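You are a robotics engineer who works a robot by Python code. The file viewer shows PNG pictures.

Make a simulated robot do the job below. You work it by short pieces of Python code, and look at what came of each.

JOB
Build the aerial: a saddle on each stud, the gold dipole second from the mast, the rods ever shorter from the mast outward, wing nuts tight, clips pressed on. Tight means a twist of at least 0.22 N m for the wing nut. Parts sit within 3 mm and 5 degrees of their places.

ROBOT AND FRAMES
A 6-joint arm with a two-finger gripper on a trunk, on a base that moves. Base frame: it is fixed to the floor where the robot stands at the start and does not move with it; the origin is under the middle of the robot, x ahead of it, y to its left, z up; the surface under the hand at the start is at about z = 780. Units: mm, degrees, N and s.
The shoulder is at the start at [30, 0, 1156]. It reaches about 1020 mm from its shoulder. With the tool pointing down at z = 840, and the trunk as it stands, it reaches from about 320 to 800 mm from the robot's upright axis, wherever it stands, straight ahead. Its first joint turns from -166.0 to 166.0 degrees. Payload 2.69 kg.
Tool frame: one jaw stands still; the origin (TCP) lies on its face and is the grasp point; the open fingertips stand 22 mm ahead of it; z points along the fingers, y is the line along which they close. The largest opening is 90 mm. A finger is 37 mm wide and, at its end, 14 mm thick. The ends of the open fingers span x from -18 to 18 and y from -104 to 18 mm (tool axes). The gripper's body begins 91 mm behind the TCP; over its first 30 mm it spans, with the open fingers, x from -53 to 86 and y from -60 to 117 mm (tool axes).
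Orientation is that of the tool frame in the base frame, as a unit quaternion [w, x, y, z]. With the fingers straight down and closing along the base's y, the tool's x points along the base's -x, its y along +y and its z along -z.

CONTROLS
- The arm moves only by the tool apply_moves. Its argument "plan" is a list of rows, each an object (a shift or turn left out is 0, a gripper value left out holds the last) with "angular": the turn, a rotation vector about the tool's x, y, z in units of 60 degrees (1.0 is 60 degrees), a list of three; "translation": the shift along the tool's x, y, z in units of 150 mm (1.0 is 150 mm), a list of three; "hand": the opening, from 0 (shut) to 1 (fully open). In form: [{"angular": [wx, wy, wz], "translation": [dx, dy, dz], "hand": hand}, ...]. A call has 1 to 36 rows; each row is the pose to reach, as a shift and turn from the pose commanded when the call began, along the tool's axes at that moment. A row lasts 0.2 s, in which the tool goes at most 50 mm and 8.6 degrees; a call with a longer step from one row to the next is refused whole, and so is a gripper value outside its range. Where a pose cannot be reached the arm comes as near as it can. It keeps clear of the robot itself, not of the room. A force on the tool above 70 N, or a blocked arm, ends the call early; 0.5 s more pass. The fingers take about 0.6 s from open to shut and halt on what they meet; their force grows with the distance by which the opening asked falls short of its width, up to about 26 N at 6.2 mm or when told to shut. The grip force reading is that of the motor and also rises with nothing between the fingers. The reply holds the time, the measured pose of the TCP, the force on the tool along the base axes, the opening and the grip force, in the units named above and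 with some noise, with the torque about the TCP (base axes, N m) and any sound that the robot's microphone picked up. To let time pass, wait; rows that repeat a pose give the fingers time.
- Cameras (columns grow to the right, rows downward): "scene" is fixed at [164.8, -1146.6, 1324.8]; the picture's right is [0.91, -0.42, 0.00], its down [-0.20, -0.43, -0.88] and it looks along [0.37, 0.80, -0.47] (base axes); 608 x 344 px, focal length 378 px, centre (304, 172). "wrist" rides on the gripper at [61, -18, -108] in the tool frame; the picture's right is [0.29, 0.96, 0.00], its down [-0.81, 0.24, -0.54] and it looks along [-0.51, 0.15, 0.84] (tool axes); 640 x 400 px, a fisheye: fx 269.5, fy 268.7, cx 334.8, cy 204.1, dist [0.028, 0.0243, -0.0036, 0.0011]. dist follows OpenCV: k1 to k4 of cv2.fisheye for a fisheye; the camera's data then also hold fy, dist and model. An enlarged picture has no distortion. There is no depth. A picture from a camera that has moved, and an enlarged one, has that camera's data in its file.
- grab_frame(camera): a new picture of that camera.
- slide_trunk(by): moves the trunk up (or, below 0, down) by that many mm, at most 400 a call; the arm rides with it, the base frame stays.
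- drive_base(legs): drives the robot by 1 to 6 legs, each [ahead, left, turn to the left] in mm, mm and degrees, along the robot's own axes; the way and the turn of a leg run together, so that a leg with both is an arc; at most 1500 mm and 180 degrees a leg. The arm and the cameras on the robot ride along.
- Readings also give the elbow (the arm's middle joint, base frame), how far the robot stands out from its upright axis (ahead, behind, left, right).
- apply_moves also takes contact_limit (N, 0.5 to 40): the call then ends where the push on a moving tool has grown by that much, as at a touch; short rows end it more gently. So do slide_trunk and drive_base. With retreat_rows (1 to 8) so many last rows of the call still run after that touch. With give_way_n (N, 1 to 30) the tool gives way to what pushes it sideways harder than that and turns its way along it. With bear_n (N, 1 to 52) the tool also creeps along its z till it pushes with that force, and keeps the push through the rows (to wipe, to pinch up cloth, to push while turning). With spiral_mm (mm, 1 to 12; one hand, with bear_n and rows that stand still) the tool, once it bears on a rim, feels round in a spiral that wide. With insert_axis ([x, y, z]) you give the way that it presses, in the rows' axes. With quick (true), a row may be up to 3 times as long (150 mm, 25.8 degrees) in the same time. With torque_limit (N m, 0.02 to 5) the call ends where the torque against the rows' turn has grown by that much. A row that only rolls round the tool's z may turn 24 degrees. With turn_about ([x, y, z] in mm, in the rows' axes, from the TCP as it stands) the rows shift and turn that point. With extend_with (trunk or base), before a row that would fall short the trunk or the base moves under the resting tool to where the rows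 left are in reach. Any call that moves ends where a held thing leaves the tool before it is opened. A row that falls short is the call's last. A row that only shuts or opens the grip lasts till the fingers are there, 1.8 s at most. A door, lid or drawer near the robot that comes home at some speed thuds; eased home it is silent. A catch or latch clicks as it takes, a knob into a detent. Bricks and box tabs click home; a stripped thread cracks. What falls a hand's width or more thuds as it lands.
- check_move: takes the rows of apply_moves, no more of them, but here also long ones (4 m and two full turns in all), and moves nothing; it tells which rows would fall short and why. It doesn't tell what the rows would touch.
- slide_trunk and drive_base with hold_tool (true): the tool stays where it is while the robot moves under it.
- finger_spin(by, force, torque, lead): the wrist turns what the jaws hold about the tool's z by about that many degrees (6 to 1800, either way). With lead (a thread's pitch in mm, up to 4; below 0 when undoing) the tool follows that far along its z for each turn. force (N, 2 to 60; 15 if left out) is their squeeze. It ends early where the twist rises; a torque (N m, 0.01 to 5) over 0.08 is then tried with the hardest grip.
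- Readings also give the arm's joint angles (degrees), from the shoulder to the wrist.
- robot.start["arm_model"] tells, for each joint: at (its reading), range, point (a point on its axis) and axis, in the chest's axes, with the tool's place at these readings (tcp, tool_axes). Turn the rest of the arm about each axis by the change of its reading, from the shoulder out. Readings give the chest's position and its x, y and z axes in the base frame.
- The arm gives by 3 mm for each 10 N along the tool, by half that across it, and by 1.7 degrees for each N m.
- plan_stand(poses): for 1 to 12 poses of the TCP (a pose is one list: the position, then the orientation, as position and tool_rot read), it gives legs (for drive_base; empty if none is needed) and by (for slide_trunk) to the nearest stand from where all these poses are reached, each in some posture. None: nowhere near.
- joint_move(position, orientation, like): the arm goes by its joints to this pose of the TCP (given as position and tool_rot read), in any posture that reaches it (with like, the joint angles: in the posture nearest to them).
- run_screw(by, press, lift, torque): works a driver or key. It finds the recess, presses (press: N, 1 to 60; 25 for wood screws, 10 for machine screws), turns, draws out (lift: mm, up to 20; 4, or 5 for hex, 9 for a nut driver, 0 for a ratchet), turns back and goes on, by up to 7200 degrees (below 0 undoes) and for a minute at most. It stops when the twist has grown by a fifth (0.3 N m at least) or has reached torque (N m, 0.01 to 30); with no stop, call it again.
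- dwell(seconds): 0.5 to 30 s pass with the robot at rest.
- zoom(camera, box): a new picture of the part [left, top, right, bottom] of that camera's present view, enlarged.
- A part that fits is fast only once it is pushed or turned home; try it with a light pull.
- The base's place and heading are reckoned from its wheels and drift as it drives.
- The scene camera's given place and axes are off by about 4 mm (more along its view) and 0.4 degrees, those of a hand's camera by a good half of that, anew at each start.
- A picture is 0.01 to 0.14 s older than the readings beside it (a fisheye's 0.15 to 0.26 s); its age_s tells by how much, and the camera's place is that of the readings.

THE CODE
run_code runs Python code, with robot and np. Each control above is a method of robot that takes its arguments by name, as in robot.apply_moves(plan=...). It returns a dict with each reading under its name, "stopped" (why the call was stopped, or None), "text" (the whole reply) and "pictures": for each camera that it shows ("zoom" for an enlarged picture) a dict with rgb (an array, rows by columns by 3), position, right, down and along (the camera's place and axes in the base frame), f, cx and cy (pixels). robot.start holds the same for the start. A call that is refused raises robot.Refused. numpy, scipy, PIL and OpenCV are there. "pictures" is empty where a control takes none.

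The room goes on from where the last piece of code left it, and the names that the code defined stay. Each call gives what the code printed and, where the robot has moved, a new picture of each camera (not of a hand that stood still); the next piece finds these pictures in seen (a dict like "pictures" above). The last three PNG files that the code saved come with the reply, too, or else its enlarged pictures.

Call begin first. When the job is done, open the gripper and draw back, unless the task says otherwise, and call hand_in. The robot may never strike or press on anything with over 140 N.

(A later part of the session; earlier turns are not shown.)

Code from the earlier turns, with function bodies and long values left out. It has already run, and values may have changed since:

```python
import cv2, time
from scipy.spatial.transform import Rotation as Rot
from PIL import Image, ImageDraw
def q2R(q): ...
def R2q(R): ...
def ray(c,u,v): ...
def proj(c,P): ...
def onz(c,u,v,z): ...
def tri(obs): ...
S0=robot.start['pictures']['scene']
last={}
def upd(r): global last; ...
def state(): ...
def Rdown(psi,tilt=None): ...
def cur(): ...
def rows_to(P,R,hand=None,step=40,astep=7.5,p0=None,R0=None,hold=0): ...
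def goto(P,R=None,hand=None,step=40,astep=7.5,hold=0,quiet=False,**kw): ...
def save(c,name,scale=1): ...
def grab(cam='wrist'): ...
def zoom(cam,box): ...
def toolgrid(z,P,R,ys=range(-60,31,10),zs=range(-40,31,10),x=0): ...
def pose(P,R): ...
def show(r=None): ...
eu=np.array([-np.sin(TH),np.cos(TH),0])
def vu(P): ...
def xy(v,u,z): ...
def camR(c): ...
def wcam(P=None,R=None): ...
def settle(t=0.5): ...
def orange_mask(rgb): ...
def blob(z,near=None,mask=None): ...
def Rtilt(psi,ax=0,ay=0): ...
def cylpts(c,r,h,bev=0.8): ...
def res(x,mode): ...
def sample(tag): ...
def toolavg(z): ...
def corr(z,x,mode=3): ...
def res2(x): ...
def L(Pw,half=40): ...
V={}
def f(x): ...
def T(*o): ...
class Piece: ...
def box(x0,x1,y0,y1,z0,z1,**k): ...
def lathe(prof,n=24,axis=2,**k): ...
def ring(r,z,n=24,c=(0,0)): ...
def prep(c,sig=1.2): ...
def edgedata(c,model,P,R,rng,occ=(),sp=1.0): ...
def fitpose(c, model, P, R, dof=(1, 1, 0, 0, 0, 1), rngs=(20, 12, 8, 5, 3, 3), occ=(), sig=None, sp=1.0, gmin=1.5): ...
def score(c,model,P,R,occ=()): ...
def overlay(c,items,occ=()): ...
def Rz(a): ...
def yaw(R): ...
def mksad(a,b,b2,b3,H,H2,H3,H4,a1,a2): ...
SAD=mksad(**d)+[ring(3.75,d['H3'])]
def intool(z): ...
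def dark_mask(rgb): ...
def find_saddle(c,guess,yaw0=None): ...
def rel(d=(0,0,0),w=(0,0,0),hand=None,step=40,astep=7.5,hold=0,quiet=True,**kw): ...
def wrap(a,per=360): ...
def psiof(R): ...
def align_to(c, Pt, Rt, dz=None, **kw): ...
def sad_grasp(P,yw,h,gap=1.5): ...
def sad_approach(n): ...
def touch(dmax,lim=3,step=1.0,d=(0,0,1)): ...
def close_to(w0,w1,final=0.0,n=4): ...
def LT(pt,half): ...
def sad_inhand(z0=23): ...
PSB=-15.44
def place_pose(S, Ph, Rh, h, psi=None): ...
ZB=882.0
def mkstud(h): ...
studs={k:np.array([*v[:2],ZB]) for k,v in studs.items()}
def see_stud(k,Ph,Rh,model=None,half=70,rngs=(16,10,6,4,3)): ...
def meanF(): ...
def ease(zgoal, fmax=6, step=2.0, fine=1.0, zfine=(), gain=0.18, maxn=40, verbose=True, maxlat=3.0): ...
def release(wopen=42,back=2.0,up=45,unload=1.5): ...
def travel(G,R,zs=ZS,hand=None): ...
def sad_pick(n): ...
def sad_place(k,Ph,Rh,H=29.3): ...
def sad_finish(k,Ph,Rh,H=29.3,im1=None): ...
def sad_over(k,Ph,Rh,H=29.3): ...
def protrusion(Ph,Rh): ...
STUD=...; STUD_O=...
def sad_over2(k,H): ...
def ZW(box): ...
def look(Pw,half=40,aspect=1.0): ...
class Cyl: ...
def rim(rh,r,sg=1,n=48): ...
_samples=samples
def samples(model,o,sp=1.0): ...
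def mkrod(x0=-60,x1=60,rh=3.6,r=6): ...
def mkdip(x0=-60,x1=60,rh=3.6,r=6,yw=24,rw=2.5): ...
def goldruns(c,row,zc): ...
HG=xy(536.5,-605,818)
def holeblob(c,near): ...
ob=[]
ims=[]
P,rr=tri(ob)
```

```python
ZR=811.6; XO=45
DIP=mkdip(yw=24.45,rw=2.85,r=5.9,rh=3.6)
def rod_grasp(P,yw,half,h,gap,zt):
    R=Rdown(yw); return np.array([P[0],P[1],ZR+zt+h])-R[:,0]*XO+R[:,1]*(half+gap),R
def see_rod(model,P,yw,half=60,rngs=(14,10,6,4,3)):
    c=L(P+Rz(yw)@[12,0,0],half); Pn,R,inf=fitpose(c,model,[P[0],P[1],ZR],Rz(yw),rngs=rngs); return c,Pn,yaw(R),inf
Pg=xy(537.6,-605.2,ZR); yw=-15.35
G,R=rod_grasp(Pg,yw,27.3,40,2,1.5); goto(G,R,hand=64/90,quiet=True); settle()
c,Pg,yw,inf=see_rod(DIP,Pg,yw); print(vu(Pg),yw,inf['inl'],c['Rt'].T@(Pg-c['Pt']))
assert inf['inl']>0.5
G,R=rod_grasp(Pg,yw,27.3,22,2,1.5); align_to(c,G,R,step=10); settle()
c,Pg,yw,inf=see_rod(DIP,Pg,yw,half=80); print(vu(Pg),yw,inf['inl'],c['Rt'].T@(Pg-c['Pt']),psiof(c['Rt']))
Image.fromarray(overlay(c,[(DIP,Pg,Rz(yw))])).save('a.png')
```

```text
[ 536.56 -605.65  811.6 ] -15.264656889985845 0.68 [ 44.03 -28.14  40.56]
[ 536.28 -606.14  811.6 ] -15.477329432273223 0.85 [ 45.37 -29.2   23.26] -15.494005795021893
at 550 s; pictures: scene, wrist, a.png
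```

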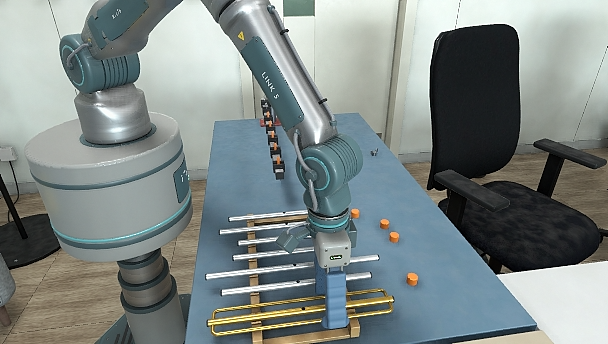

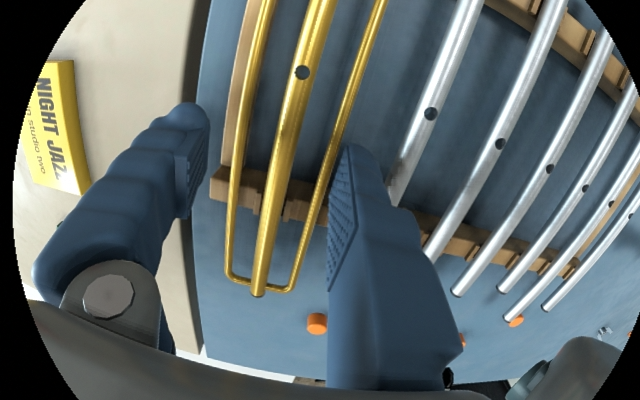

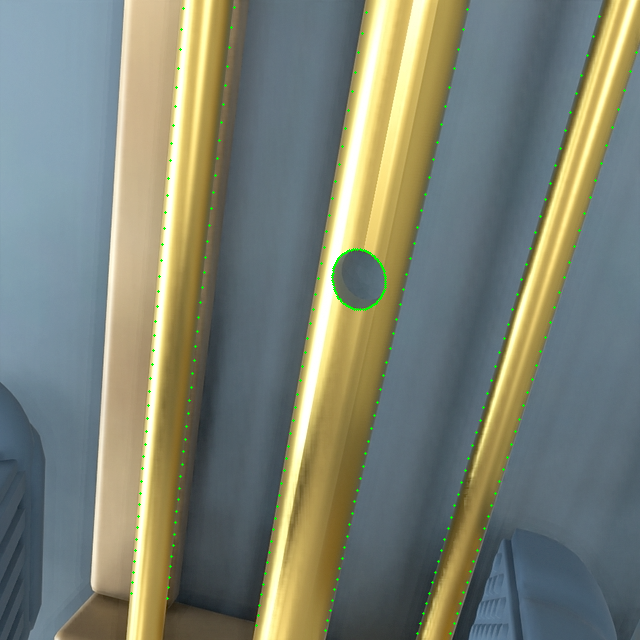

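```python
r=touch(21.7,lim=4,step=2); show(); settle()
c,Pg,yw,inf=see_rod(DIP,Pg,yw,half=80); e=c['Rt'].T@(Pg-c['Pt']); print(e,inf['inl'])
R_RT=np.diag([-1.,1,-1])
def rod_inhand(model,P0,half=75,R0=None):
    c=LT([P0[0]-8,P0[1],P0[2]],half); ct=intool(c); R0=R_RT if R0 is None else R0
    P,R,inf=fitpose(ct,model,P0,R0,dof=(1,1,1,0,0,1),rngs=(20,14,8,5),sig=(5,2,3,5,3,3))
    P,R,inf=fitpose(ct,model,P,R,dof=(1,1,1,1,1,1),rngs=(10,8,6,4,3,3),sig=(5,2,3,10,3,3))
    w=np.degrees(Rot.from_matrix(R@R_RT.T).as_rotvec()); print('in hand',P,'rot',w,'inl',inf['inl'])
    return P,R,overlay(ct,[(model,P,R)])
if r['stopped'] is None:
    rel([0,e[1]+27.3+0.4,0],hold=2); print(meanF())
    close_to(64,52,n=5); show()
    rel([0,0,-25],step=5); settle(); show()
    Ph,Rh,im=rod_inhand(DIP,[45,-27,1.5],half=95); Image.fromarray(im).save('a.png')
    p=proj(S0,cur()[0])[0]; save(zoom('scene',[190,255,410,344]),'b.png')
```

```text
t 552.3 pos [404.0, -714.0, 813.6] psi -15.40 z [3. 4.] F [-0.3, -0.3, 0.6] M [0.01, -0.01, 0.0] w 63.9 gf 0.0 stop None
[ 46.4  -28.37   2.77] 0.51
[-0.21 -0.39 -0.07]
t 556.1 pos [404.2, -714.5, 814.1] psi -15.51 z [-2.  2.] F [-0.5, -0.6, 2.4] M [-0.1, -0.16, -0.06] w 51.0 gf 25.9 stop None
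   | mean force: [-0.06, -0.04, 0.64]
t 558.0 pos [405.3, -714.5, 837.6] psi -15.52 z [-1.  4.] F [0.1, -0.4, -2.0] M [0.02, -0.07, 0.04] w 51.0 gf 25.8 stop None
   | mean force: [-0.1, 0.13, -1.12]
in hand [ 46.82 -26.34   1.38] rot [-0.61 -0.74 -0.07] inl 0.86
at 558 s; pictures: scene, wrist, a.png, b.png
```

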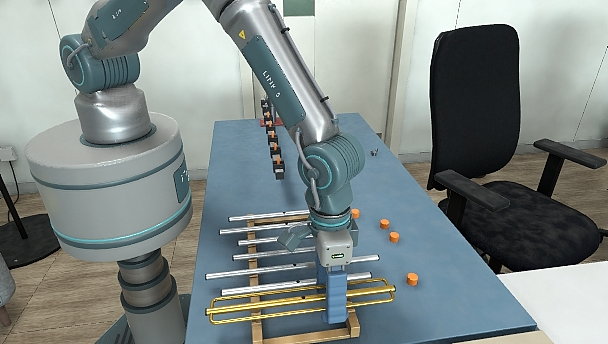

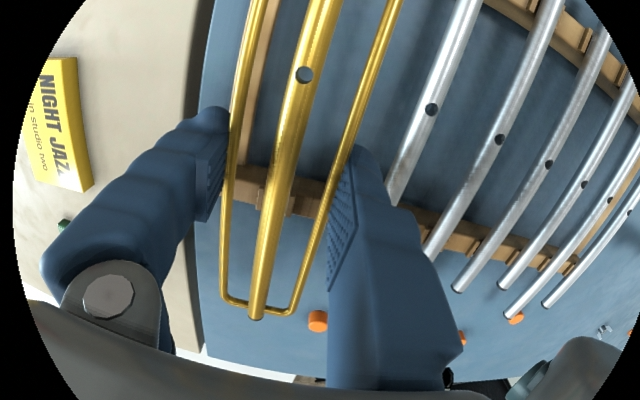

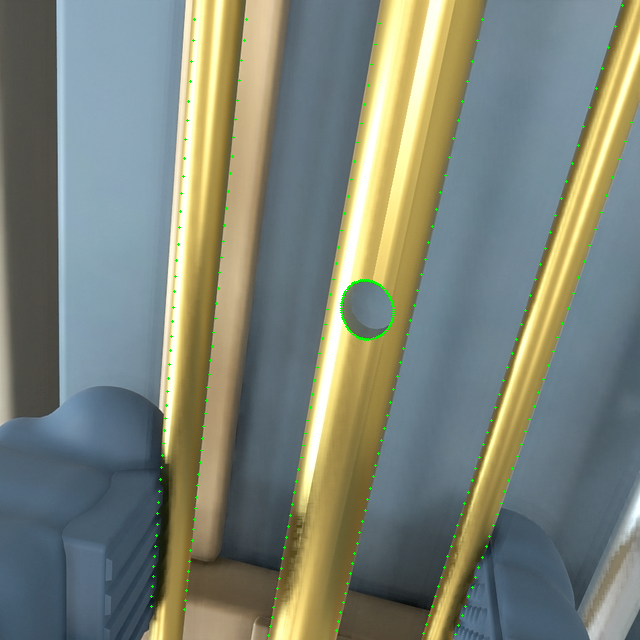

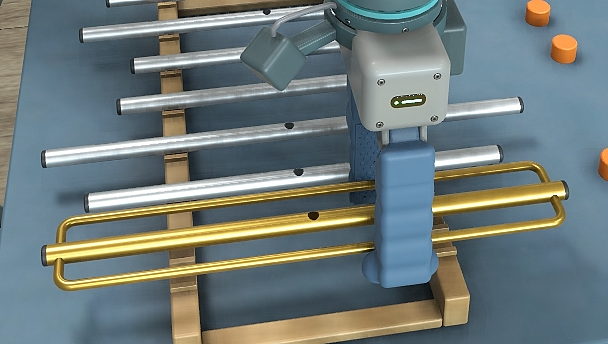

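```python
def cylx(r,x0,x1,y=0): 
    t=np.linspace(0,2*np.pi,16,endpoint=False); return Piece([(x,y+r*np.cos(a),r*np.sin(a)) for x in(x0,x1) for a in t],draw=False)
ROCC=[cylx(6,-170,170)]; DOCC=ROCC+[cylx(3,-160,160,24.45),cylx(3,-160,160,-24.45)]
ZROD=ZB+5.28+5.9
def rod_pose(S,Ph,Rh,zc):
    Rn=Rz(PSB)@Rh.T
    return np.array([S[0],S[1],zc])-Rn@Ph,Rn
def see_saddle(k,Ph,Rh,occm,half=55,search=False,rngs=(14,10,6,4,3)):
    S=studs[k]; c=L(S+[0,0,10],half); occ=[(occm,c['Pt']+c['Rt']@Ph,c['Rt']@Rh),(STUD,S,np.eye(3))]
    starts=[S]
    if search: starts=[S+xy(a,b,0) for a in(-5,0,5) for b in(-5,0,5)]
    best=None
    for S1 in starts:
        occ[1]=(STUD,S1,np.eye(3))
        P,Rs,inf=fitpose(c,SAD,S1-[0,0,10.18],Rz(PSB),occ=occ,rngs=rngs,sig=(5,5,1,1,1,1.5))
        if best is None or inf['inl']>best[2]['inl']: best=(P,Rs,inf)
    P,Rs,inf=best
    return c,P+[0,0,10.18],yaw(Rs),inf,overlay(c,[(SAD,P,Rs)],occ[:1])
G,R=rod_pose(studs[2],Ph,Rh,ZB+30.4+6+30)
travel(G,R,zs=1000); goto(G,R,quiet=True,step=15); settle(); show()
Ph,Rh,im=rod_inhand(DIP,Ph,half=95,R0=Rh)
c,S,ys,inf,im1=see_saddle(2,Ph,Rh,DOCC,search=True); print(vu(S),vu(studs[2]),ys,inf['inl'])
Image.fromarray(im1).save('a.png')
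```

```text
t 566.5 pos [622.3, 75.9, 949.5] psi -15.51 z [-15.  -6.] F [-0.3, -0.3, -1.1] M [0.01, -0.07, 0.02] w 51.0 gf 26.2 stop None
   | mean force: [0.14, 0.05, -1.27]
in hand [ 46.79 -26.34   1.03] rot [-0.22 -0.56 -0.18] inl 0.87
[530.9 212.  882. ] [531.94 215.65 882.  ] -15.365158056808061 0.84
at 566 s; pictures: scene, wrist, a.png
```

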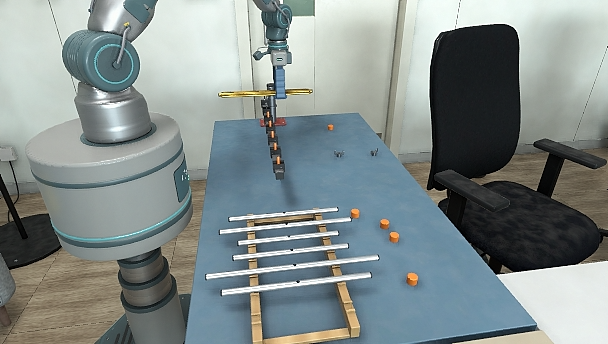

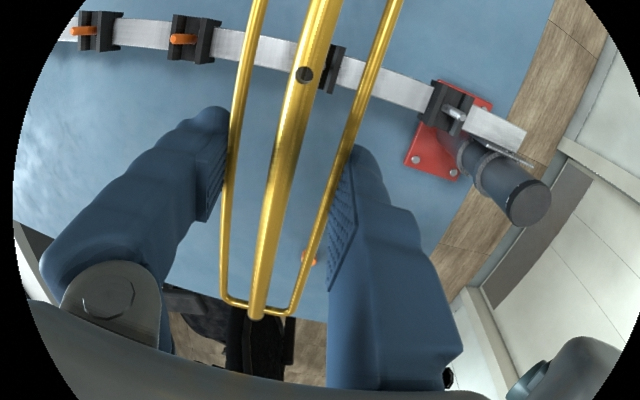

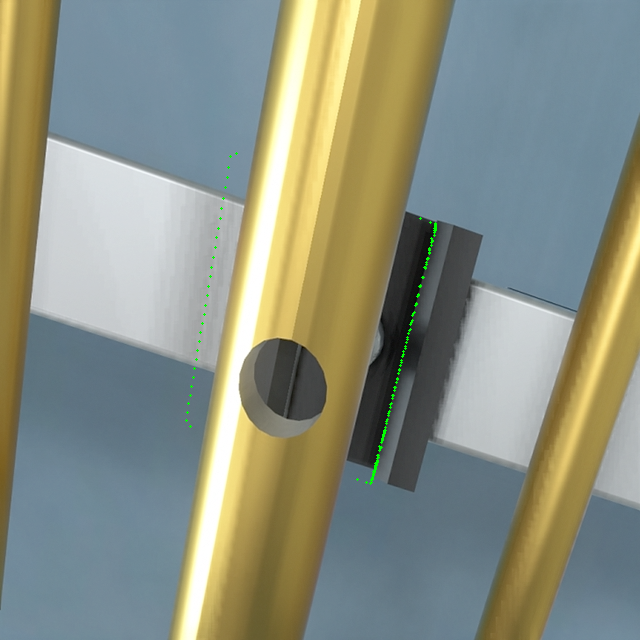

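```python
out={};ims=[]
for k in(1,3):
    c,S,ys,inf,im1=see_saddle(k,Ph,Rh,DOCC,half=36,search=True); print(k,vu(S),vu(studs[k]),ys,inf['inl']); out[k]=S; ims.append(cv2.resize(im1,(420,420)))
Sm=(out[1]+out[3])/2; dS=Sm-studs[2]; print(vu(Sm),vu(dS))
for k in studs: studs[k]=studs[k]+dS
c,S,ys,inf,im1=see_saddle(2,Ph,Rh,DOCC,rngs=(10,6,4,3)); print(vu(S),ys,inf['inl']); ims.append(cv2.resize(im1,(420,420)))
Image.fromarray(np.hstack(ims)).save('a.png')
```

```text
1 [529.73 304.88 882.  ] [530.84 301.01 882.  ] -15.37769236422773 0.62
3 [530.75 132.1  882.  ] [533.74 130.88 882.  ] -15.495301052796169 0.73
[530.24 218.49 882.  ] [-1.71  2.84  0.  ]
[530.37 217.74 882.  ] -15.322916909968272 0.83
at 566 s; pictures: a.png
```

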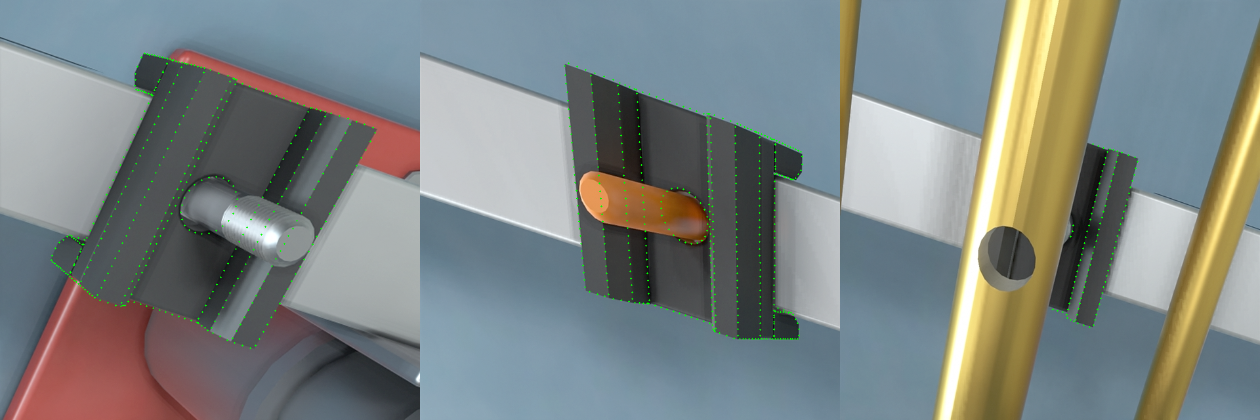

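```python
studs[2]=S
G,R=rod_pose(S,Ph,Rh,ZB+30.4+6+8); align_to(c,G,R,step=8); settle(); show()
c,S,ys,inf,im1=see_saddle(2,Ph,Rh,DOCC,rngs=(14,10,6,4,3)); print(vu(S),ys,inf['inl'],'tip in tool',c['Rt'].T@(S+[0,0,30.4]-c['Pt'])-Ph,'rod yaw',yaw(c['Rt']@Rh))
def holeview(Ph,Rh,dz,half=22):
    c=LT(Ph,half); ct=intool(c); im=(255*(c['rgb']/255.)**0.6).astype(np.uint8)
    for u,v in proj(ct,Ph+ring(1.8,-dz,24)[0]@Rh.T): cv2.circle(im,(int(u),int(v)),1,(0,255,0),-1)
    for u,v in proj(ct,Ph+rim(3.6,5.9,-1)[0]@Rh.T): cv2.circle(im,(int(u),int(v)),1,(255,0,0),-1)
    return ct,im
dz=(c['Pt']+c['Rt']@Ph)[2]-(ZB+30.4); print(dz)
ct,im2=holeview(Ph,Rh,dz)
Image.fromarray(np.hstack([im1,im2])).save('a.png')
```

```text
t 567.9 pos [622.5, 77.2, 927.5] psi -15.63 z [-10.   1.] F [-0.3, 0.1, -0.9] M [0.05, -0.08, 0.0] w 51.0 gf 26.1 stop None
   | mean force: [0.59, 0.12, -1.56]
[530.86 217.28 882.  ] -15.377934813048793 0.89 tip in tool [ 0.25 -0.33 14.16] rod yaw -15.437409252785779
14.155873193225148
at 568 s; pictures: scene, wrist, a.png
```

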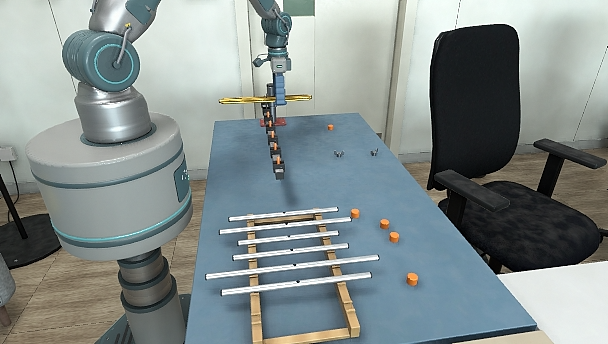

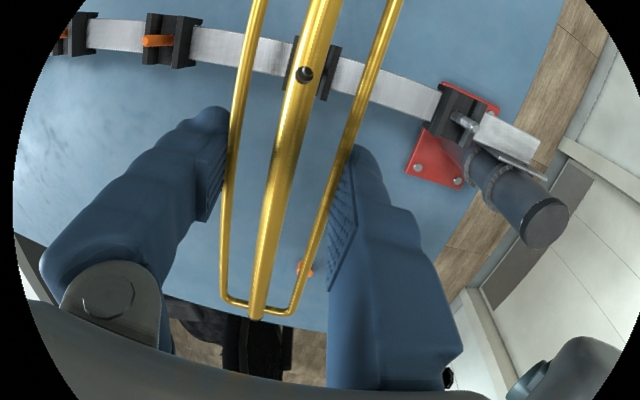

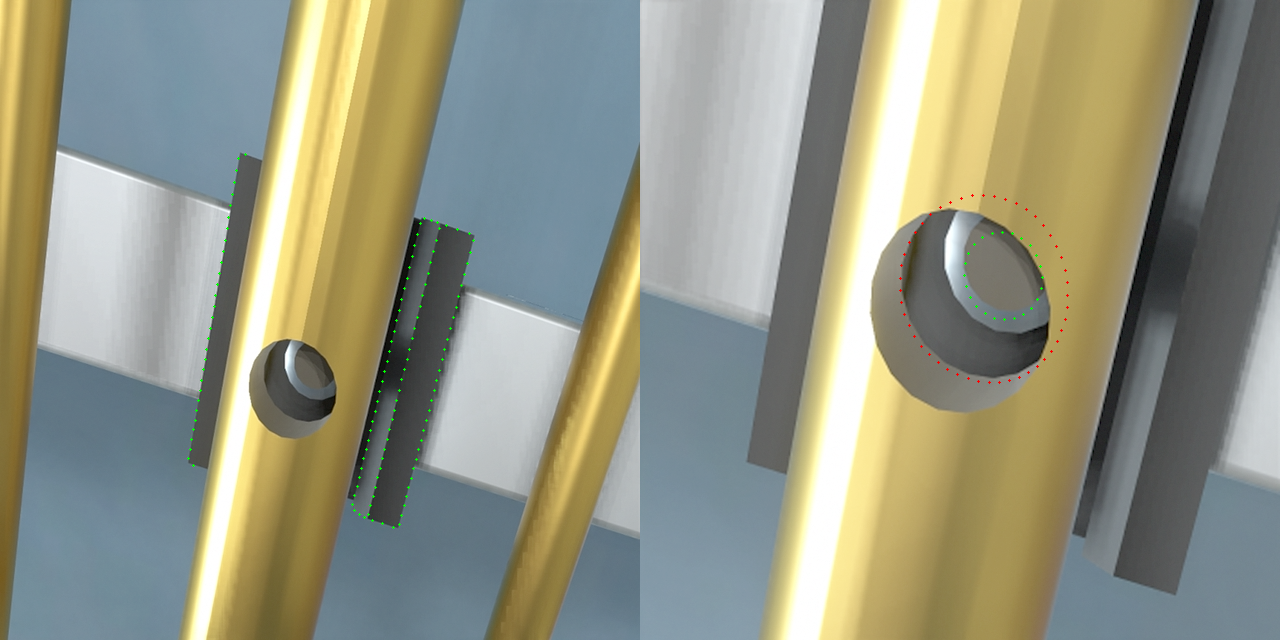

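```python
zs=ZROD-(c['Rt']@Ph)[2]; print('seat expected',zs)
z,fx,fy,fz=ease(zs-5,step=2,zfine=[(zs+20,zs+27),(zs-5,zs+10)],fmax=4); show()
c=LT(Ph,70); save(c,'a.png')
p=proj(S0,studs[2])[0]; save(zoom('scene',[p[0]-55,p[1]-30,p[0]+55,p[1]+32]),'b.png')
```

```text
seat expected 893.7276714041176
927.5:(0.6,0.1,-1.6) 926.0:(-0.1,-0.2,-1.5) 923.2:(0.1,-0.2,-1.4) 921.0:(0.1,-0.1,-1.4) 920.8:(-0.2,0.0,-1.7) 915.0:(-0.3,0.1,-1.1) 915.0:(0.1,-0.0,-1.5) 913.0:(-0.3,0.0,-1.3) 911.4:(-0.1,0.2,-1.3) 909.6:(0.3,0.1,-1.5) 909.1:(0.2,0.1,-1.3) 907.0:(-0.2,-0.0,-1.1) 903.9:(-0.0,0.0,-1.6) 903.0:(0.1,-0.0,-1.1) 902.3:(-0.3,0.2,-1.5) 901.0:(-0.1,-0.1,-1.4) 899.5:(0.1,-0.0,-1.5) 898.5:(0.4,0.4,-1.6) 898.8:(-0.1,-0.2,-1.3) 898.7:(-0.2,-0.4,-1.1) 895.0:(-0.0,-0.1,-1.3) 895.0:(-0.1,-0.1,-1.5) 893.1:(-0.4,0.1,-1.1) 892.9:(0.1,-0.3,0.7) 894.3:(1.1,-0.8,3.5) 894.9:(-0.5,1.4,3.6) 894.8:(0.5,-0.1,6.0) lat [-0.08  0.13 -0.  ]
t 596.5 pos [620.9, 77.0, 894.8] psi -15.74 z [-18.  -1.] F [0.4, 0.0, 5.4] M [-0.07, 0.21, 0.03] w 51.0 gf 25.7 stop None
   | mean force: [0.5, -0.05, 5.99]
at 597 s; pictures: scene, wrist, a.png, b.png
```

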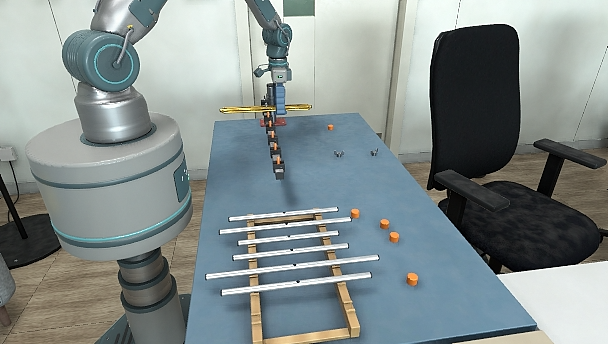

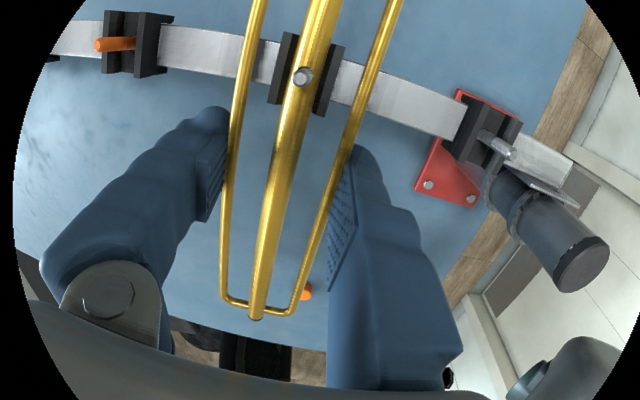

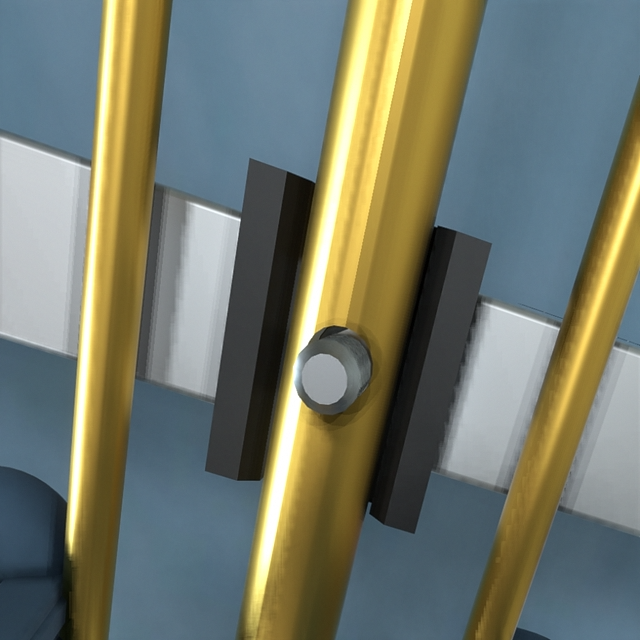

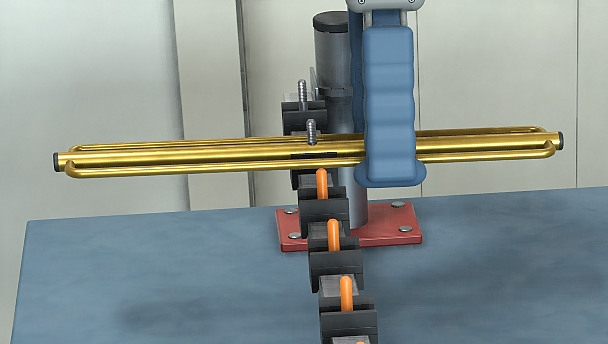

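```python
release(wopen=66,back=2.5,up=50,unload=2.5); settle(); show()
c=L(studs[2]+[0,0,10],70); P,R,inf=fitpose(c,DIP,[*studs[2][:2],ZROD],Rz(PSB),dof=(1,1,0,1,0,1),rngs=(14,10,6,4,3)); print(vu(P),yaw(R),inf)
imA=overlay(c,[(DIP,P,R)])
ROD=mkrod(r=5.9,rh=3.6)
rods={n:xy(537-0.25*(6-i),-542.3+45.7*(6-i),ZR) for i,n in zip(range(1,7),['r1','r2','r3','r4','r5','r6'])}
def rod_over(n,zt=-1.0):
    P=rods[n]; yw=-15.35
    G,R=rod_grasp(P,yw,6,45,2,zt); travel(G,R,hand=24/90); goto(G,R,quiet=True); settle()
    c=L(P+Rz(yw)@[8,0,0],50); uv=holeblob(c,proj(c,P+[0,0,5.4])[0]); P=onz(c,*uv,ZR+5.4)-[0,0,5.4]
    assert np.linalg.norm(P-rods[n])<8
    P,Rr,inf=fitpose(c,ROD,P,Rz(yw),dof=(1,1,0,1,0,1),rngs=(12,8,6,4,3),sig=(3,3,3,10,3,3)); yw=yaw(Rr)
    print(n,vu(P),round(yw,2),inf['inl'],'rot',inf['x'][3:]); rods[n]=P
    return c,P,Rr,yw
c,P,Rr,yw=rod_over('r6')
Image.fromarray(np.hstack([imA,overlay(c,[(ROD,P,Rr)])])).save('a.png')
```

```text
t 600.5 pos [620.7, 78.8, 943.9] psi -15.51 z [-14.  -2.] F [0.6, -0.4, 0.2] M [-0.01, 0.01, -0.01] w 66.0 gf 0.1 stop None
   | mean force: [0.24, -0.13, -0.13]
[529.67 216.09 893.18] -16.115189434072548 {'n': 351, 'inl': 0.62, 'x': array([-1.11, -1.4 ,  0.  ,  3.39,  0.  , -0.7 ])}
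r6 [ 535.45 -542.39  811.6 ] -15.42 0.99 rot [-3.29  0.   -0.09]
at 608 s; pictures: scene, wrist, a.png
```

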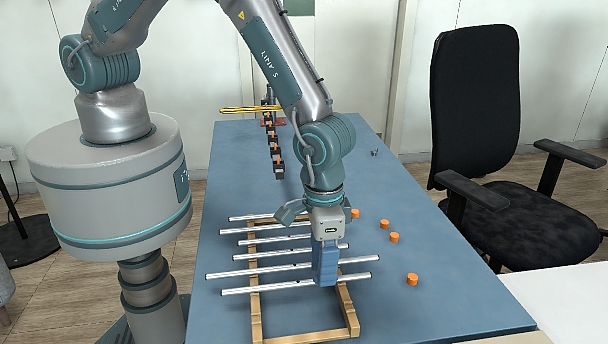

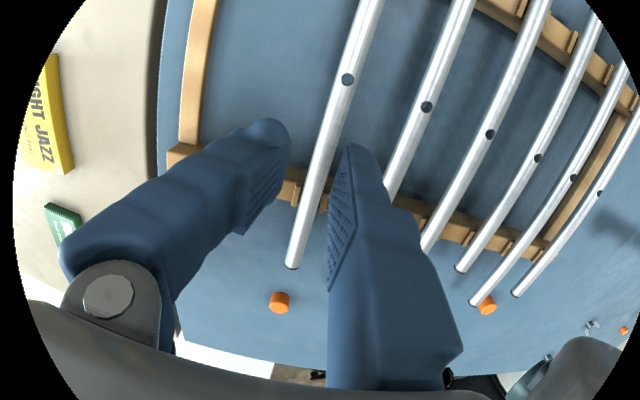

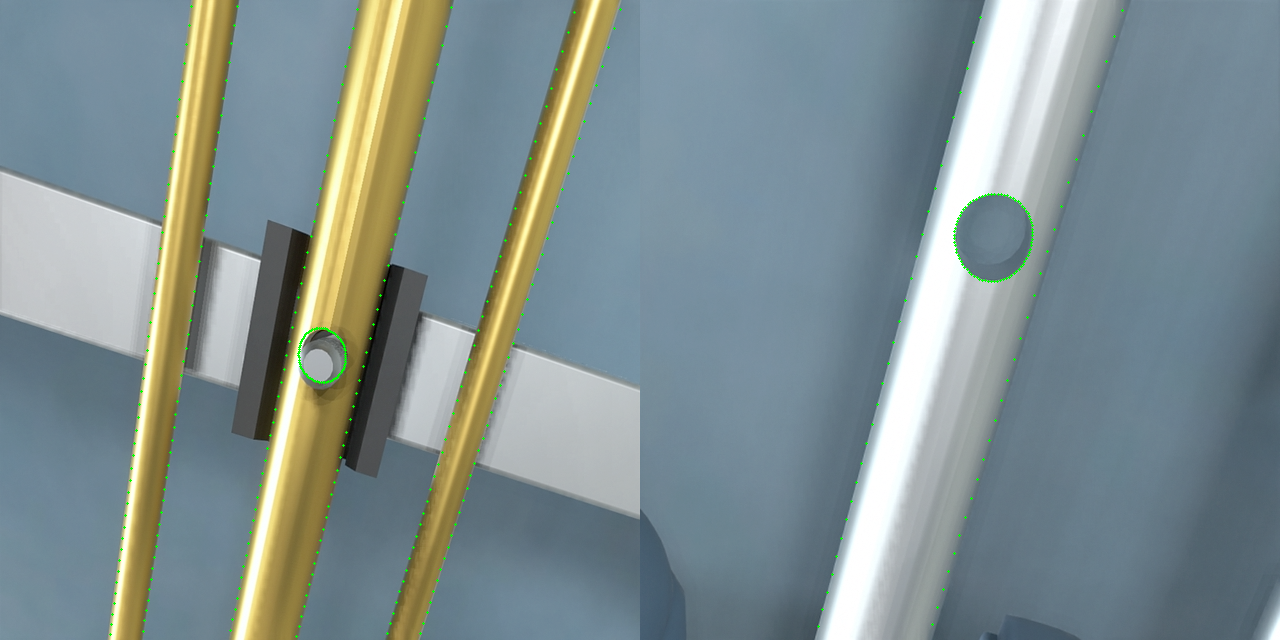

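```python
def rod_pick(n,zt=2.0):
    P=rods[n]
    c=L(P+Rz(-15.4)@[8,0,0],50); P,Rr,inf=fitpose(c,ROD,P,Rz(-15.4),dof=(1,1,0,0,0,1),rngs=(12,8,6,4,3)); yw=yaw(Rr)
    G,R=rod_grasp(P,yw,6,22,2.5,zt); align_to(c,G,R,step=10); settle()
    c=L(P+Rz(yw)@[8,0,0],55); P,Rr,inf=fitpose(c,ROD,P,Rz(yw),dof=(1,1,0,0,0,1),rngs=(14,10,6,4,3)); e=c['Rt'].T@(P-c['Pt']); print('above',e,inf['inl'],'dpsi',round(yaw(Rr)-psiof(c['Rt']),2))
    assert inf['inl']>0.6 and abs(e[1]+8.5)<2.5
    if abs(e[1]+8.5)>0.9: rel([0,e[1]+8.5,0],hold=1)
    r=touch(e[2]-zt,lim=4,step=2); assert r['stopped'] is None, r['text']
    settle()
    for it in range(3):
        c=L(P+Rz(yw)@[8,0,0],60); P,Rr,inf=fitpose(c,ROD,P,Rz(yw),dof=(1,1,0,0,0,1),rngs=(14,10,6,4,3)); e=c['Rt'].T@(P-c['Pt']); print('down',e,inf['inl'],meanF())
        g=e[1]+5.9
        if g>-0.55: break
        rel([0,g*0.8+0.1,0],hold=1); settle()
    close_to(24,8,n=6); print('w',last['width'],last['grasp_force'],meanF()); assert 6<last['width']<13
    rel([0,0,-25],step=5); settle()
    return rod_inhand(ROD,[e[0],-5.7,zt],half=60)
Ph,Rh,im=rod_pick('r6'); show(); Image.fromarray(im).save('a.png')
ct,im2=holeview(Ph,Rh,14); Image.fromarray(im2).save('b.png')
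```

```text
above [44.95 -7.92 26.69] 0.8 dpsi -0.57
down [45.74 -8.28  1.17] 0.78 [-0.04  0.1   0.16]
down [46.4  -6.05  1.73] 0.77 [0.28 0.17 0.19]
w 10.2 23.4 [ 0.07 -0.07  0.22]
in hand [45.96 -5.62  0.92] rot [ 4.84 -2.7   0.07] inl 0.78
t 619.1 pos [414.3, -672.5, 838.8] psi -15.40 z [ 3. -4.] F [-0.6, -0.4, -0.8] M [0.0, -0.03, 0.0] w 10.2 gf 23.7 stop None
   | mean force: [0.11, 0.07, -0.28]
at 619 s; pictures: scene, wrist, a.png, b.png
```

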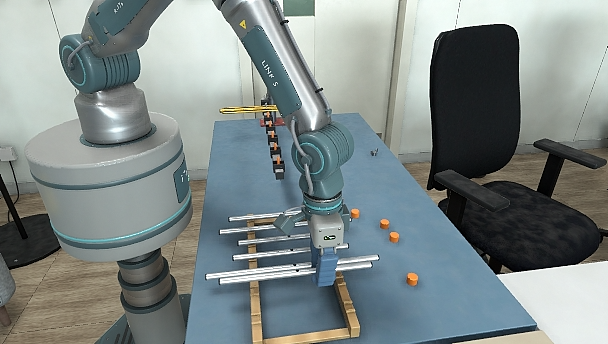

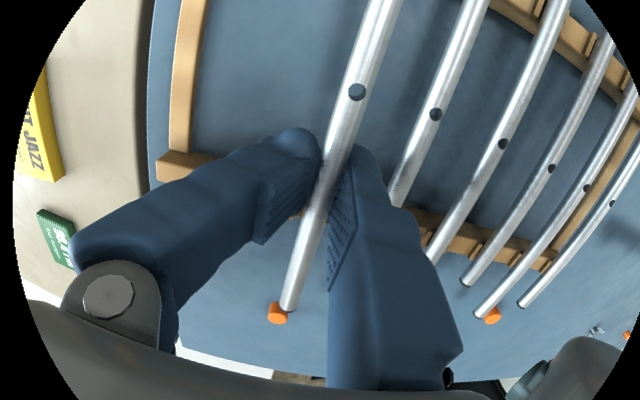

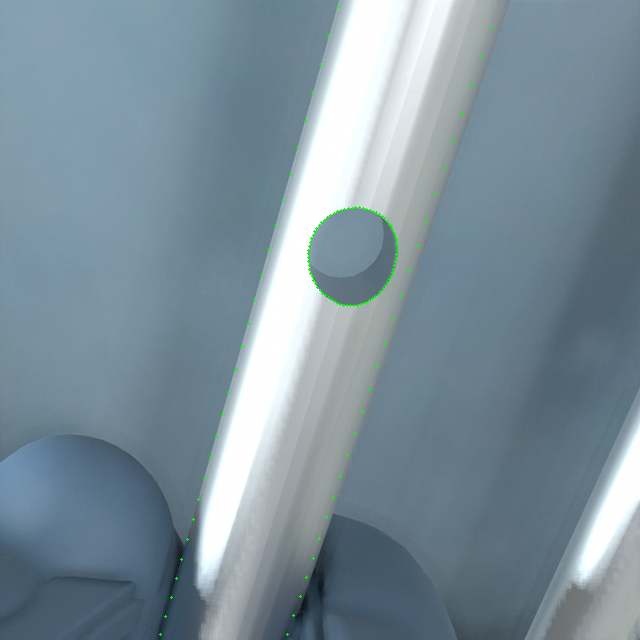

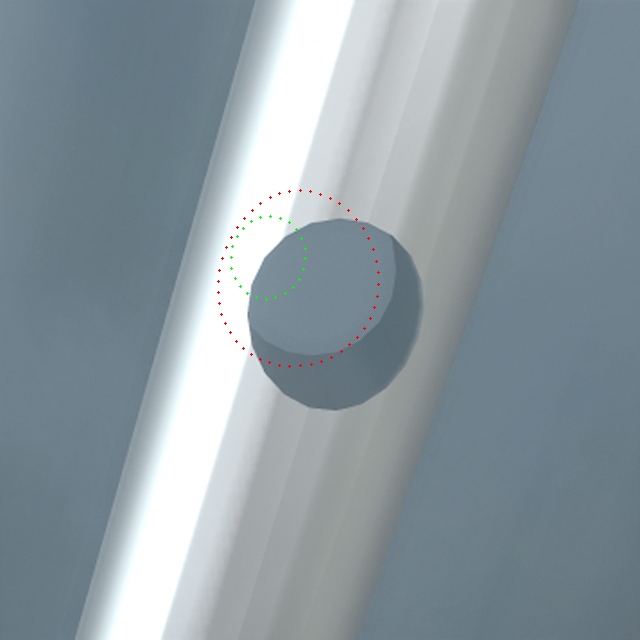

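```python
class LowRim:
    def __init__(s,rh,r): s.rh,s.r=rh,r
    def lines(s,o,sp):
        Ps,Ts=rim(s.rh,s.r,-1,120); d=o-Ps; t=(s.r*0.93-Ps[:,2])/d[:,2]; Q=Ps+d*t[:,None]; ok=np.hypot(Q[:,0],Q[:,1])<s.rh-0.45
        return Ps[ok],Ts[ok]
def samples(model,o,sp=1.0):
    return _samples([m.lines(o,sp) if hasattr(m,'lines') else m for m in model],o,sp)
ROD2=ROD+[LowRim(3.6,5.9)]
def rod_inhand(model,P0,half=60,R0=None):
    c=LT([P0[0]-8,P0[1],P0[2]],half); ct=intool(c); R0=R_RT
    P,R,inf=fitpose(ct,ROD,P0,R0,dof=(1,1,1,1,0,1),rngs=(20,14,8,5,3),sig=(5,2,1,5,3,3))
    c2=LT(P,25); ct2=intool(c2); best=None
    for r0 in(-5,0,5):
        P1,R1,inf1=fitpose(ct2,ROD2,P,Rot.from_euler('x',r0,degrees=True).as_matrix()@R,dof=(1,1,0,1,1,0),rngs=(20,14,10,6,4,3),sig=(5,2,1,10,1.0,3),gmin=0.4,sp=0.25)
        if best is None or inf1['inl']>best[2]['inl']: best=(P1,R1,inf1)
    P,R,inf=best
    w=np.degrees(Rot.from_matrix(R@R_RT.T).as_rotvec()); print('in hand',P,'rot',w,'inl',inf['inl'])
    return P,R,overlay(ct2,[(ROD2,P,R)])
Ph,Rh,im=rod_inhand(ROD,[46,-5.7,1.5]); Image.fromarray(im).save('a.png')
# pitch from the far end of the rod and from the scene camera
c=LT([-95,-6,2],30); ct=intool(c); im=c['rgb'].copy()
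for u,v in proj(ct,Ph+np.array([[x,0,0] for x in np.arange(100,143,2.)]+[[142,5.9*np.cos(a),5.9*np.sin(a)] for a in np.linspace(0,6.28,30)])@Rh.T): cv2.circle(im,(int(u),int(v)),1,(0,255,0),-1)
Image.fromarray(im).save('b.png')
```

```text
in hand [46.25 -5.64  0.83] rot [ 4.76  0.1  -0.14] inl 0.64
at 619 s; pictures: a.png, b.png
```

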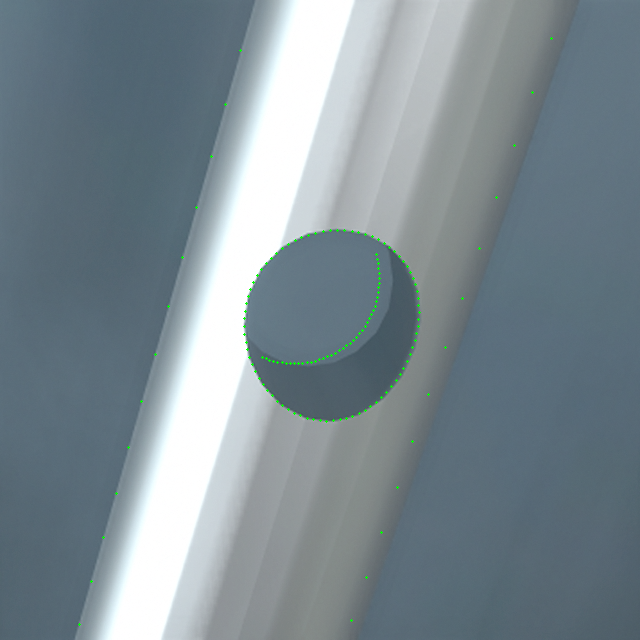

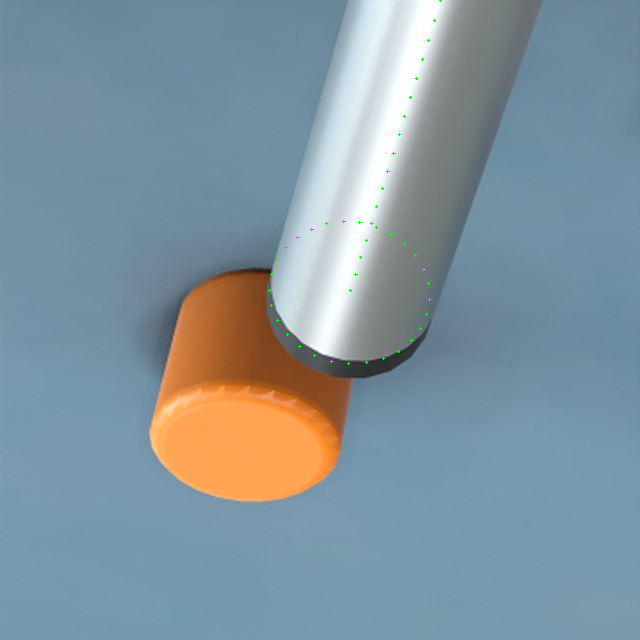

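```python
RIMS=[rim(3.6,6.0,1,120),LowRim(3.6,6.0)]
def rod_inhand(model,P0,half=60,R0=None,quiet=False):
    c=LT([P0[0]-8,P0[1],P0[2]],half); ct=intool(c); R0=R_RT
    P,R,inf=fitpose(ct,ROD,P0,R0,dof=(1,1,1,1,0,1),rngs=(20,14,8,5,3),sig=(5,2,1,5,3,3))
    c2=LT(P,25); ct2=intool(c2); best=None
    for r0 in(-6,-3,0,3):
        Rr=Rot.from_euler('x',r0,degrees=True).as_matrix(); top=P+R@[0,0,5.4]
        P1,R1,inf1=fitpose(ct2,RIMS,top-Rr@R@[0,0,5.4],Rr@R,dof=(1,1,0,1,1,0),rngs=(12,8,6,4,3),sig=(5,2,1,10,0.7,3),gmin=-1)
        if best is None or inf1['inl']>best[2]['inl']: best=(P1,R1,inf1)
    P,R,inf=best
    w=np.degrees(Rot.from_matrix(R@R_RT.T).as_rotvec()); print('in hand',P,'rot',w,'inl',inf['inl'])
    return P,R,overlay(ct2,[(RIMS+[Cyl(6,-10,10)],P,R)])
Ph,Rh,im=rod_inhand(ROD,[46,-5.7,1.0])
def rod_over_stud(k,Ph,Rh,H):
    # first look from 16 mm aside, so that the rod hides little of the saddle
    G,R=rod_pose(studs[k]+eu*16,Ph,Rh,ZB+H+6+22)
    travel(G,R,zs=1000); goto(G,R,quiet=True,step=15); settle()
    Ph,Rh,im=rod_inhand(ROD,Ph)
    c,S,ys,inf,im1=see_saddle(k,Ph,Rh,ROCC,half=45,search=True); print('saddle',vu(S),'was',vu(studs[k]),round(ys,2),inf['n'],inf['inl'])
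    Image.fromarray(im1).save('a.png')
    assert inf['inl']>0.55 and np.linalg.norm(S-studs[k])<6
    studs[k]=S
    G,R=rod_pose(S,Ph,Rh,ZB+H+6+6); align_to(c,G,R,step=8); settle()
    return Ph,Rh,im1
def rod_check(k,Ph,Rh,H):
    c,S,ys,inf,im1=see_saddle(k,Ph,Rh,ROCC,rngs=(14,10,6,4,3)); e=c['Rt'].T@(S+[0,0,H]-c['Pt'])-Ph
    el=Rh.T@e; print('tip from the hole, rod axes',el,inf['inl'],'yaw',round(yaw(c['Rt']@Rh)-ys,2))
    ct,im2=holeview(Ph,Rh,-el[2])
    return c,el,im1,im2
STUD=STUD_O
Ph,Rh,im1=rod_over_stud(4,Ph,Rh,29.3)
c,el,im2,im3=rod_check(4,Ph,Rh,29.3)
Image.fromarray(np.vstack([np.hstack([cv2.resize(i,(480,480),interpolation=cv2.INTER_AREA) for i in r_]) for r_ in[(im,im1),(im2,im3)]])).save('a.png')
```

```text
in hand [46.31 -5.37  0.76] rot [ 1.36  0.5  -0.14] inl 0.99
in hand [46.29 -5.42  0.39] rot [ 1.54  0.55 -0.15] inl 0.98
saddle [531.73  48.05 882.  ] was [532.3   48.06 882.  ] -15.45 303 0.84
tip from the hole, rod axes [  0.01  -1.   -11.79] 0.91 yaw -0.5
at 628 s; pictures: scene, wrist, a.png
```

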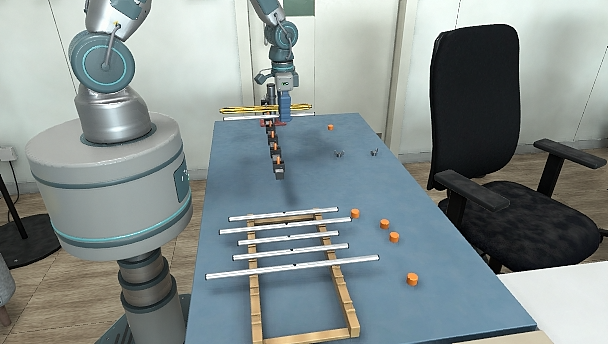

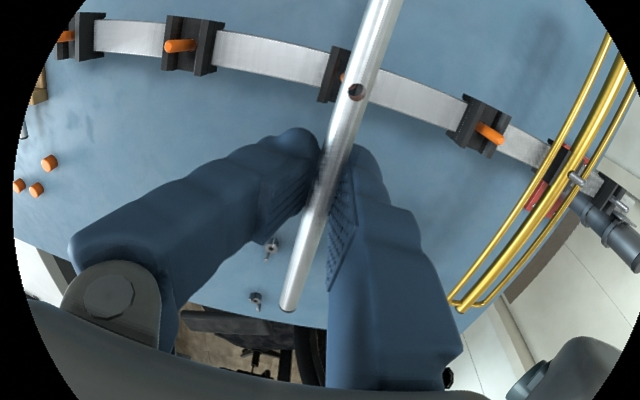

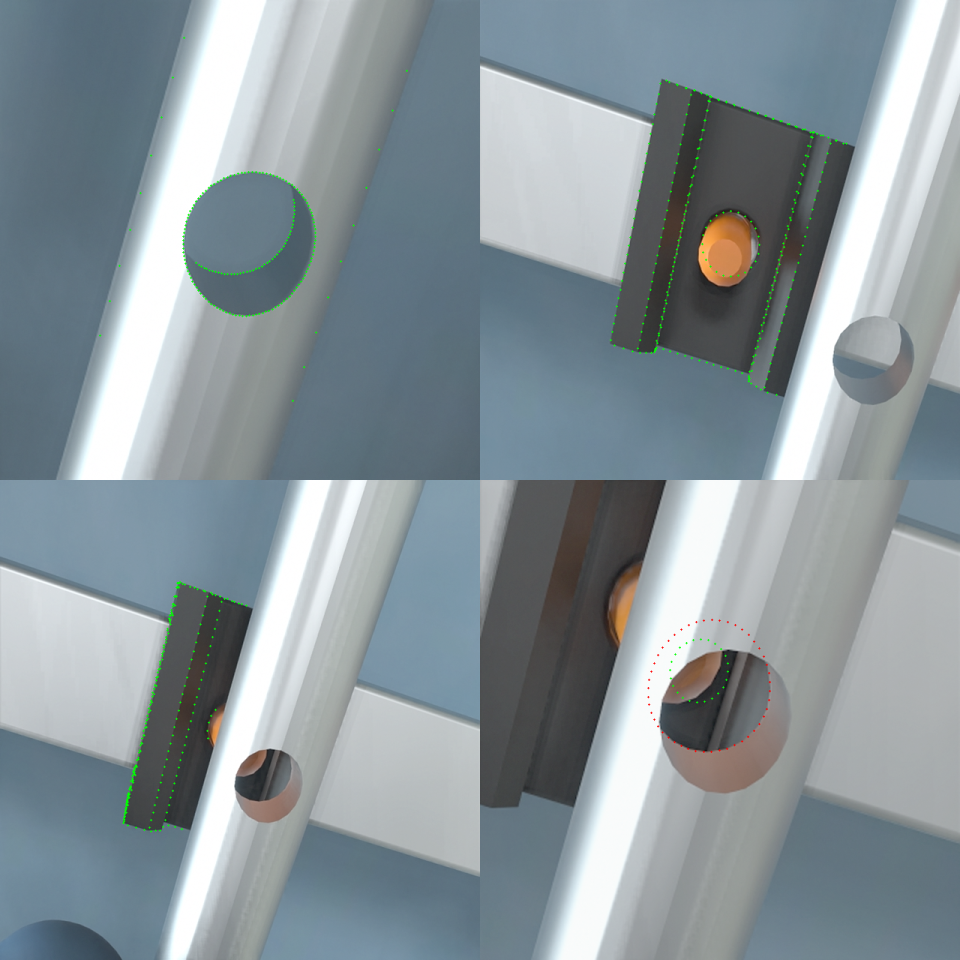

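```python
def rod_finish(k,Ph,Rh,H,pre=()):
    for it in range(5):
        c,el,im2,im3=rod_check(k,Ph,Rh,H); e=Rh@np.array([el[0],el[1],0]); m=np.hypot(*e[:2])
        if m<0.6 or it==4: break
        g=0.85 if m>1.4 else 0.65
        rel([e[0]*g,e[1]*g,0],hold=1); settle()
    assert m<1.1
    zs=ZROD-(c['Rt']@Ph)[2]
    z,fx,fy,fz=ease(zs-5,step=2.5,zfine=[(zs+H-10,zs+H-1),(zs-5,zs+9)],fmax=3.5,verbose=True)
    print('seat',z,'expected',round(zs,1))
    ims=list(pre)+[im3,LT(Ph,45)['rgb']]; ok=abs(z-zs)<2.8
    if ok:
        release(wopen=26,back=2.5,up=45,unload=1.5); settle()
        ims.append(L(studs[k]+[0,0,10],45)['rgb'])
    else: print('NOT SEATED')
    Image.fromarray(np.hstack([cv2.resize(i,(330,330),interpolation=cv2.INTER_AREA) for i in ims])).save('s%d.png'%k)
    return ok
rod_finish(4,Ph,Rh,29.3)
```

```text
tip from the hole, rod axes [  0.01  -1.   -11.79] 0.9 yaw -0.5
tip from the hole, rod axes [  0.14  -1.05 -11.79] 0.91 yaw -0.49
tip from the hole, rod axes [ -0.65   0.53 -11.88] 0.78 yaw -0.22
tip from the hole, rod axes [ -0.66   0.52 -11.88] 0.78 yaw -0.22
tip from the hole, rod axes [  0.47   0.25 -12.19] 0.78 yaw -0.34
924.7:(-0.1,0.1,-0.3) 921.6:(-0.2,-0.1,-0.1) 919.9:(0.1,0.1,-0.5) 919.2:(0.2,0.2,-0.2) 918.8:(0.1,-0.2,-0.6) 916.8:(0.0,-0.3,-0.2) 915.4:(-0.2,-0.2,-0.4) 915.9:(0.0,0.1,-0.5) 914.9:(0.8,-0.3,-0.5) 914.4:(-0.1,-0.9,0.8) 912.9:(-0.2,-1.1,1.2) 910.0:(0.3,-0.5,-0.2) 907.7:(-0.0,-0.4,-0.3) 905.6:(-0.1,-0.4,-0.4) 902.4:(0.1,-0.3,-0.5) 902.0:(0.8,-0.4,-0.1) 900.8:(-0.2,-0.0,-0.4) 899.9:(-0.1,-0.2,-0.5) 896.9:(-0.2,-0.1,-0.4) 898.5:(-0.3,-0.1,-0.2) 896.2:(0.2,-0.2,-0.8) 895.8:(0.4,-0.5,0.1) 895.5:(1.1,-0.3,-0.5) 893.2:(0.1,-0.3,-0.3) 893.0:(-0.8,-1.9,0.4) 893.9:(0.7,-1.2,2.1) 890.0:(-0.9,0.4,2.9) 889.9:(-1.9,1.2,2.6) 888.6:(-0.8,0.7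,2.6) lat [ 0.21 -0.79 -0.02]
seat 888.6 expected 894.2
NOT SEATED
at 663 s; pictures: scene, wrist, s4.png
```

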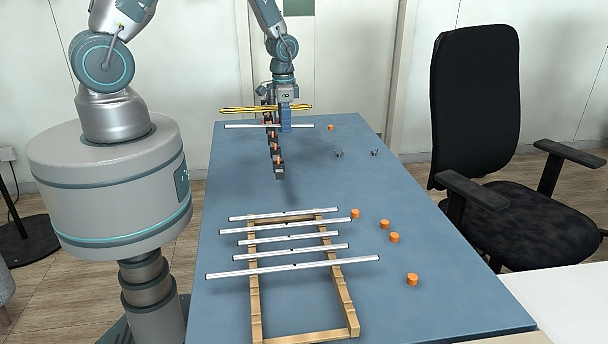

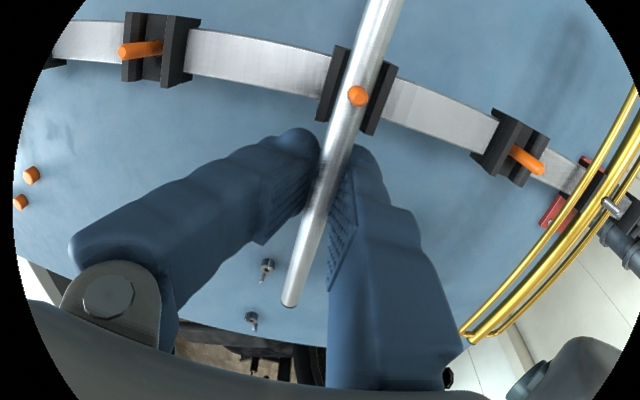

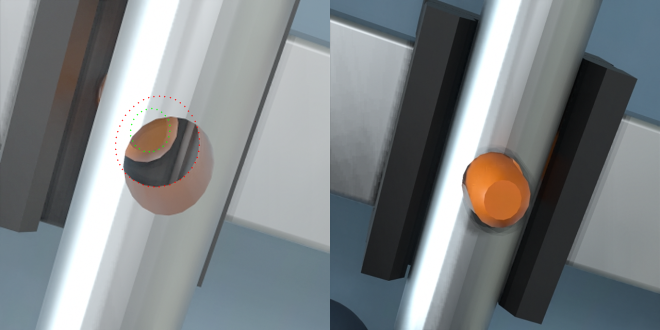

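```python
rel([0,0,-3],step=1,hold=3); print(last['position'],meanF())
release(wopen=26,back=2.5,up=45,unload=0.5); settle()
c=L(studs[4]+[0,0,10],45); save(c,'a.png')
p=proj(S0,studs[4])[0]; save(zoom('scene',[p[0]-60,p[1]-34,p[0]+60,p[1]+34]),'b.png')
```

```text
[569.7, -104.7, 891.1] [ 0.83 -0.28 -0.1 ]
at 668 s; pictures: scene, wrist, a.png, b.png
```

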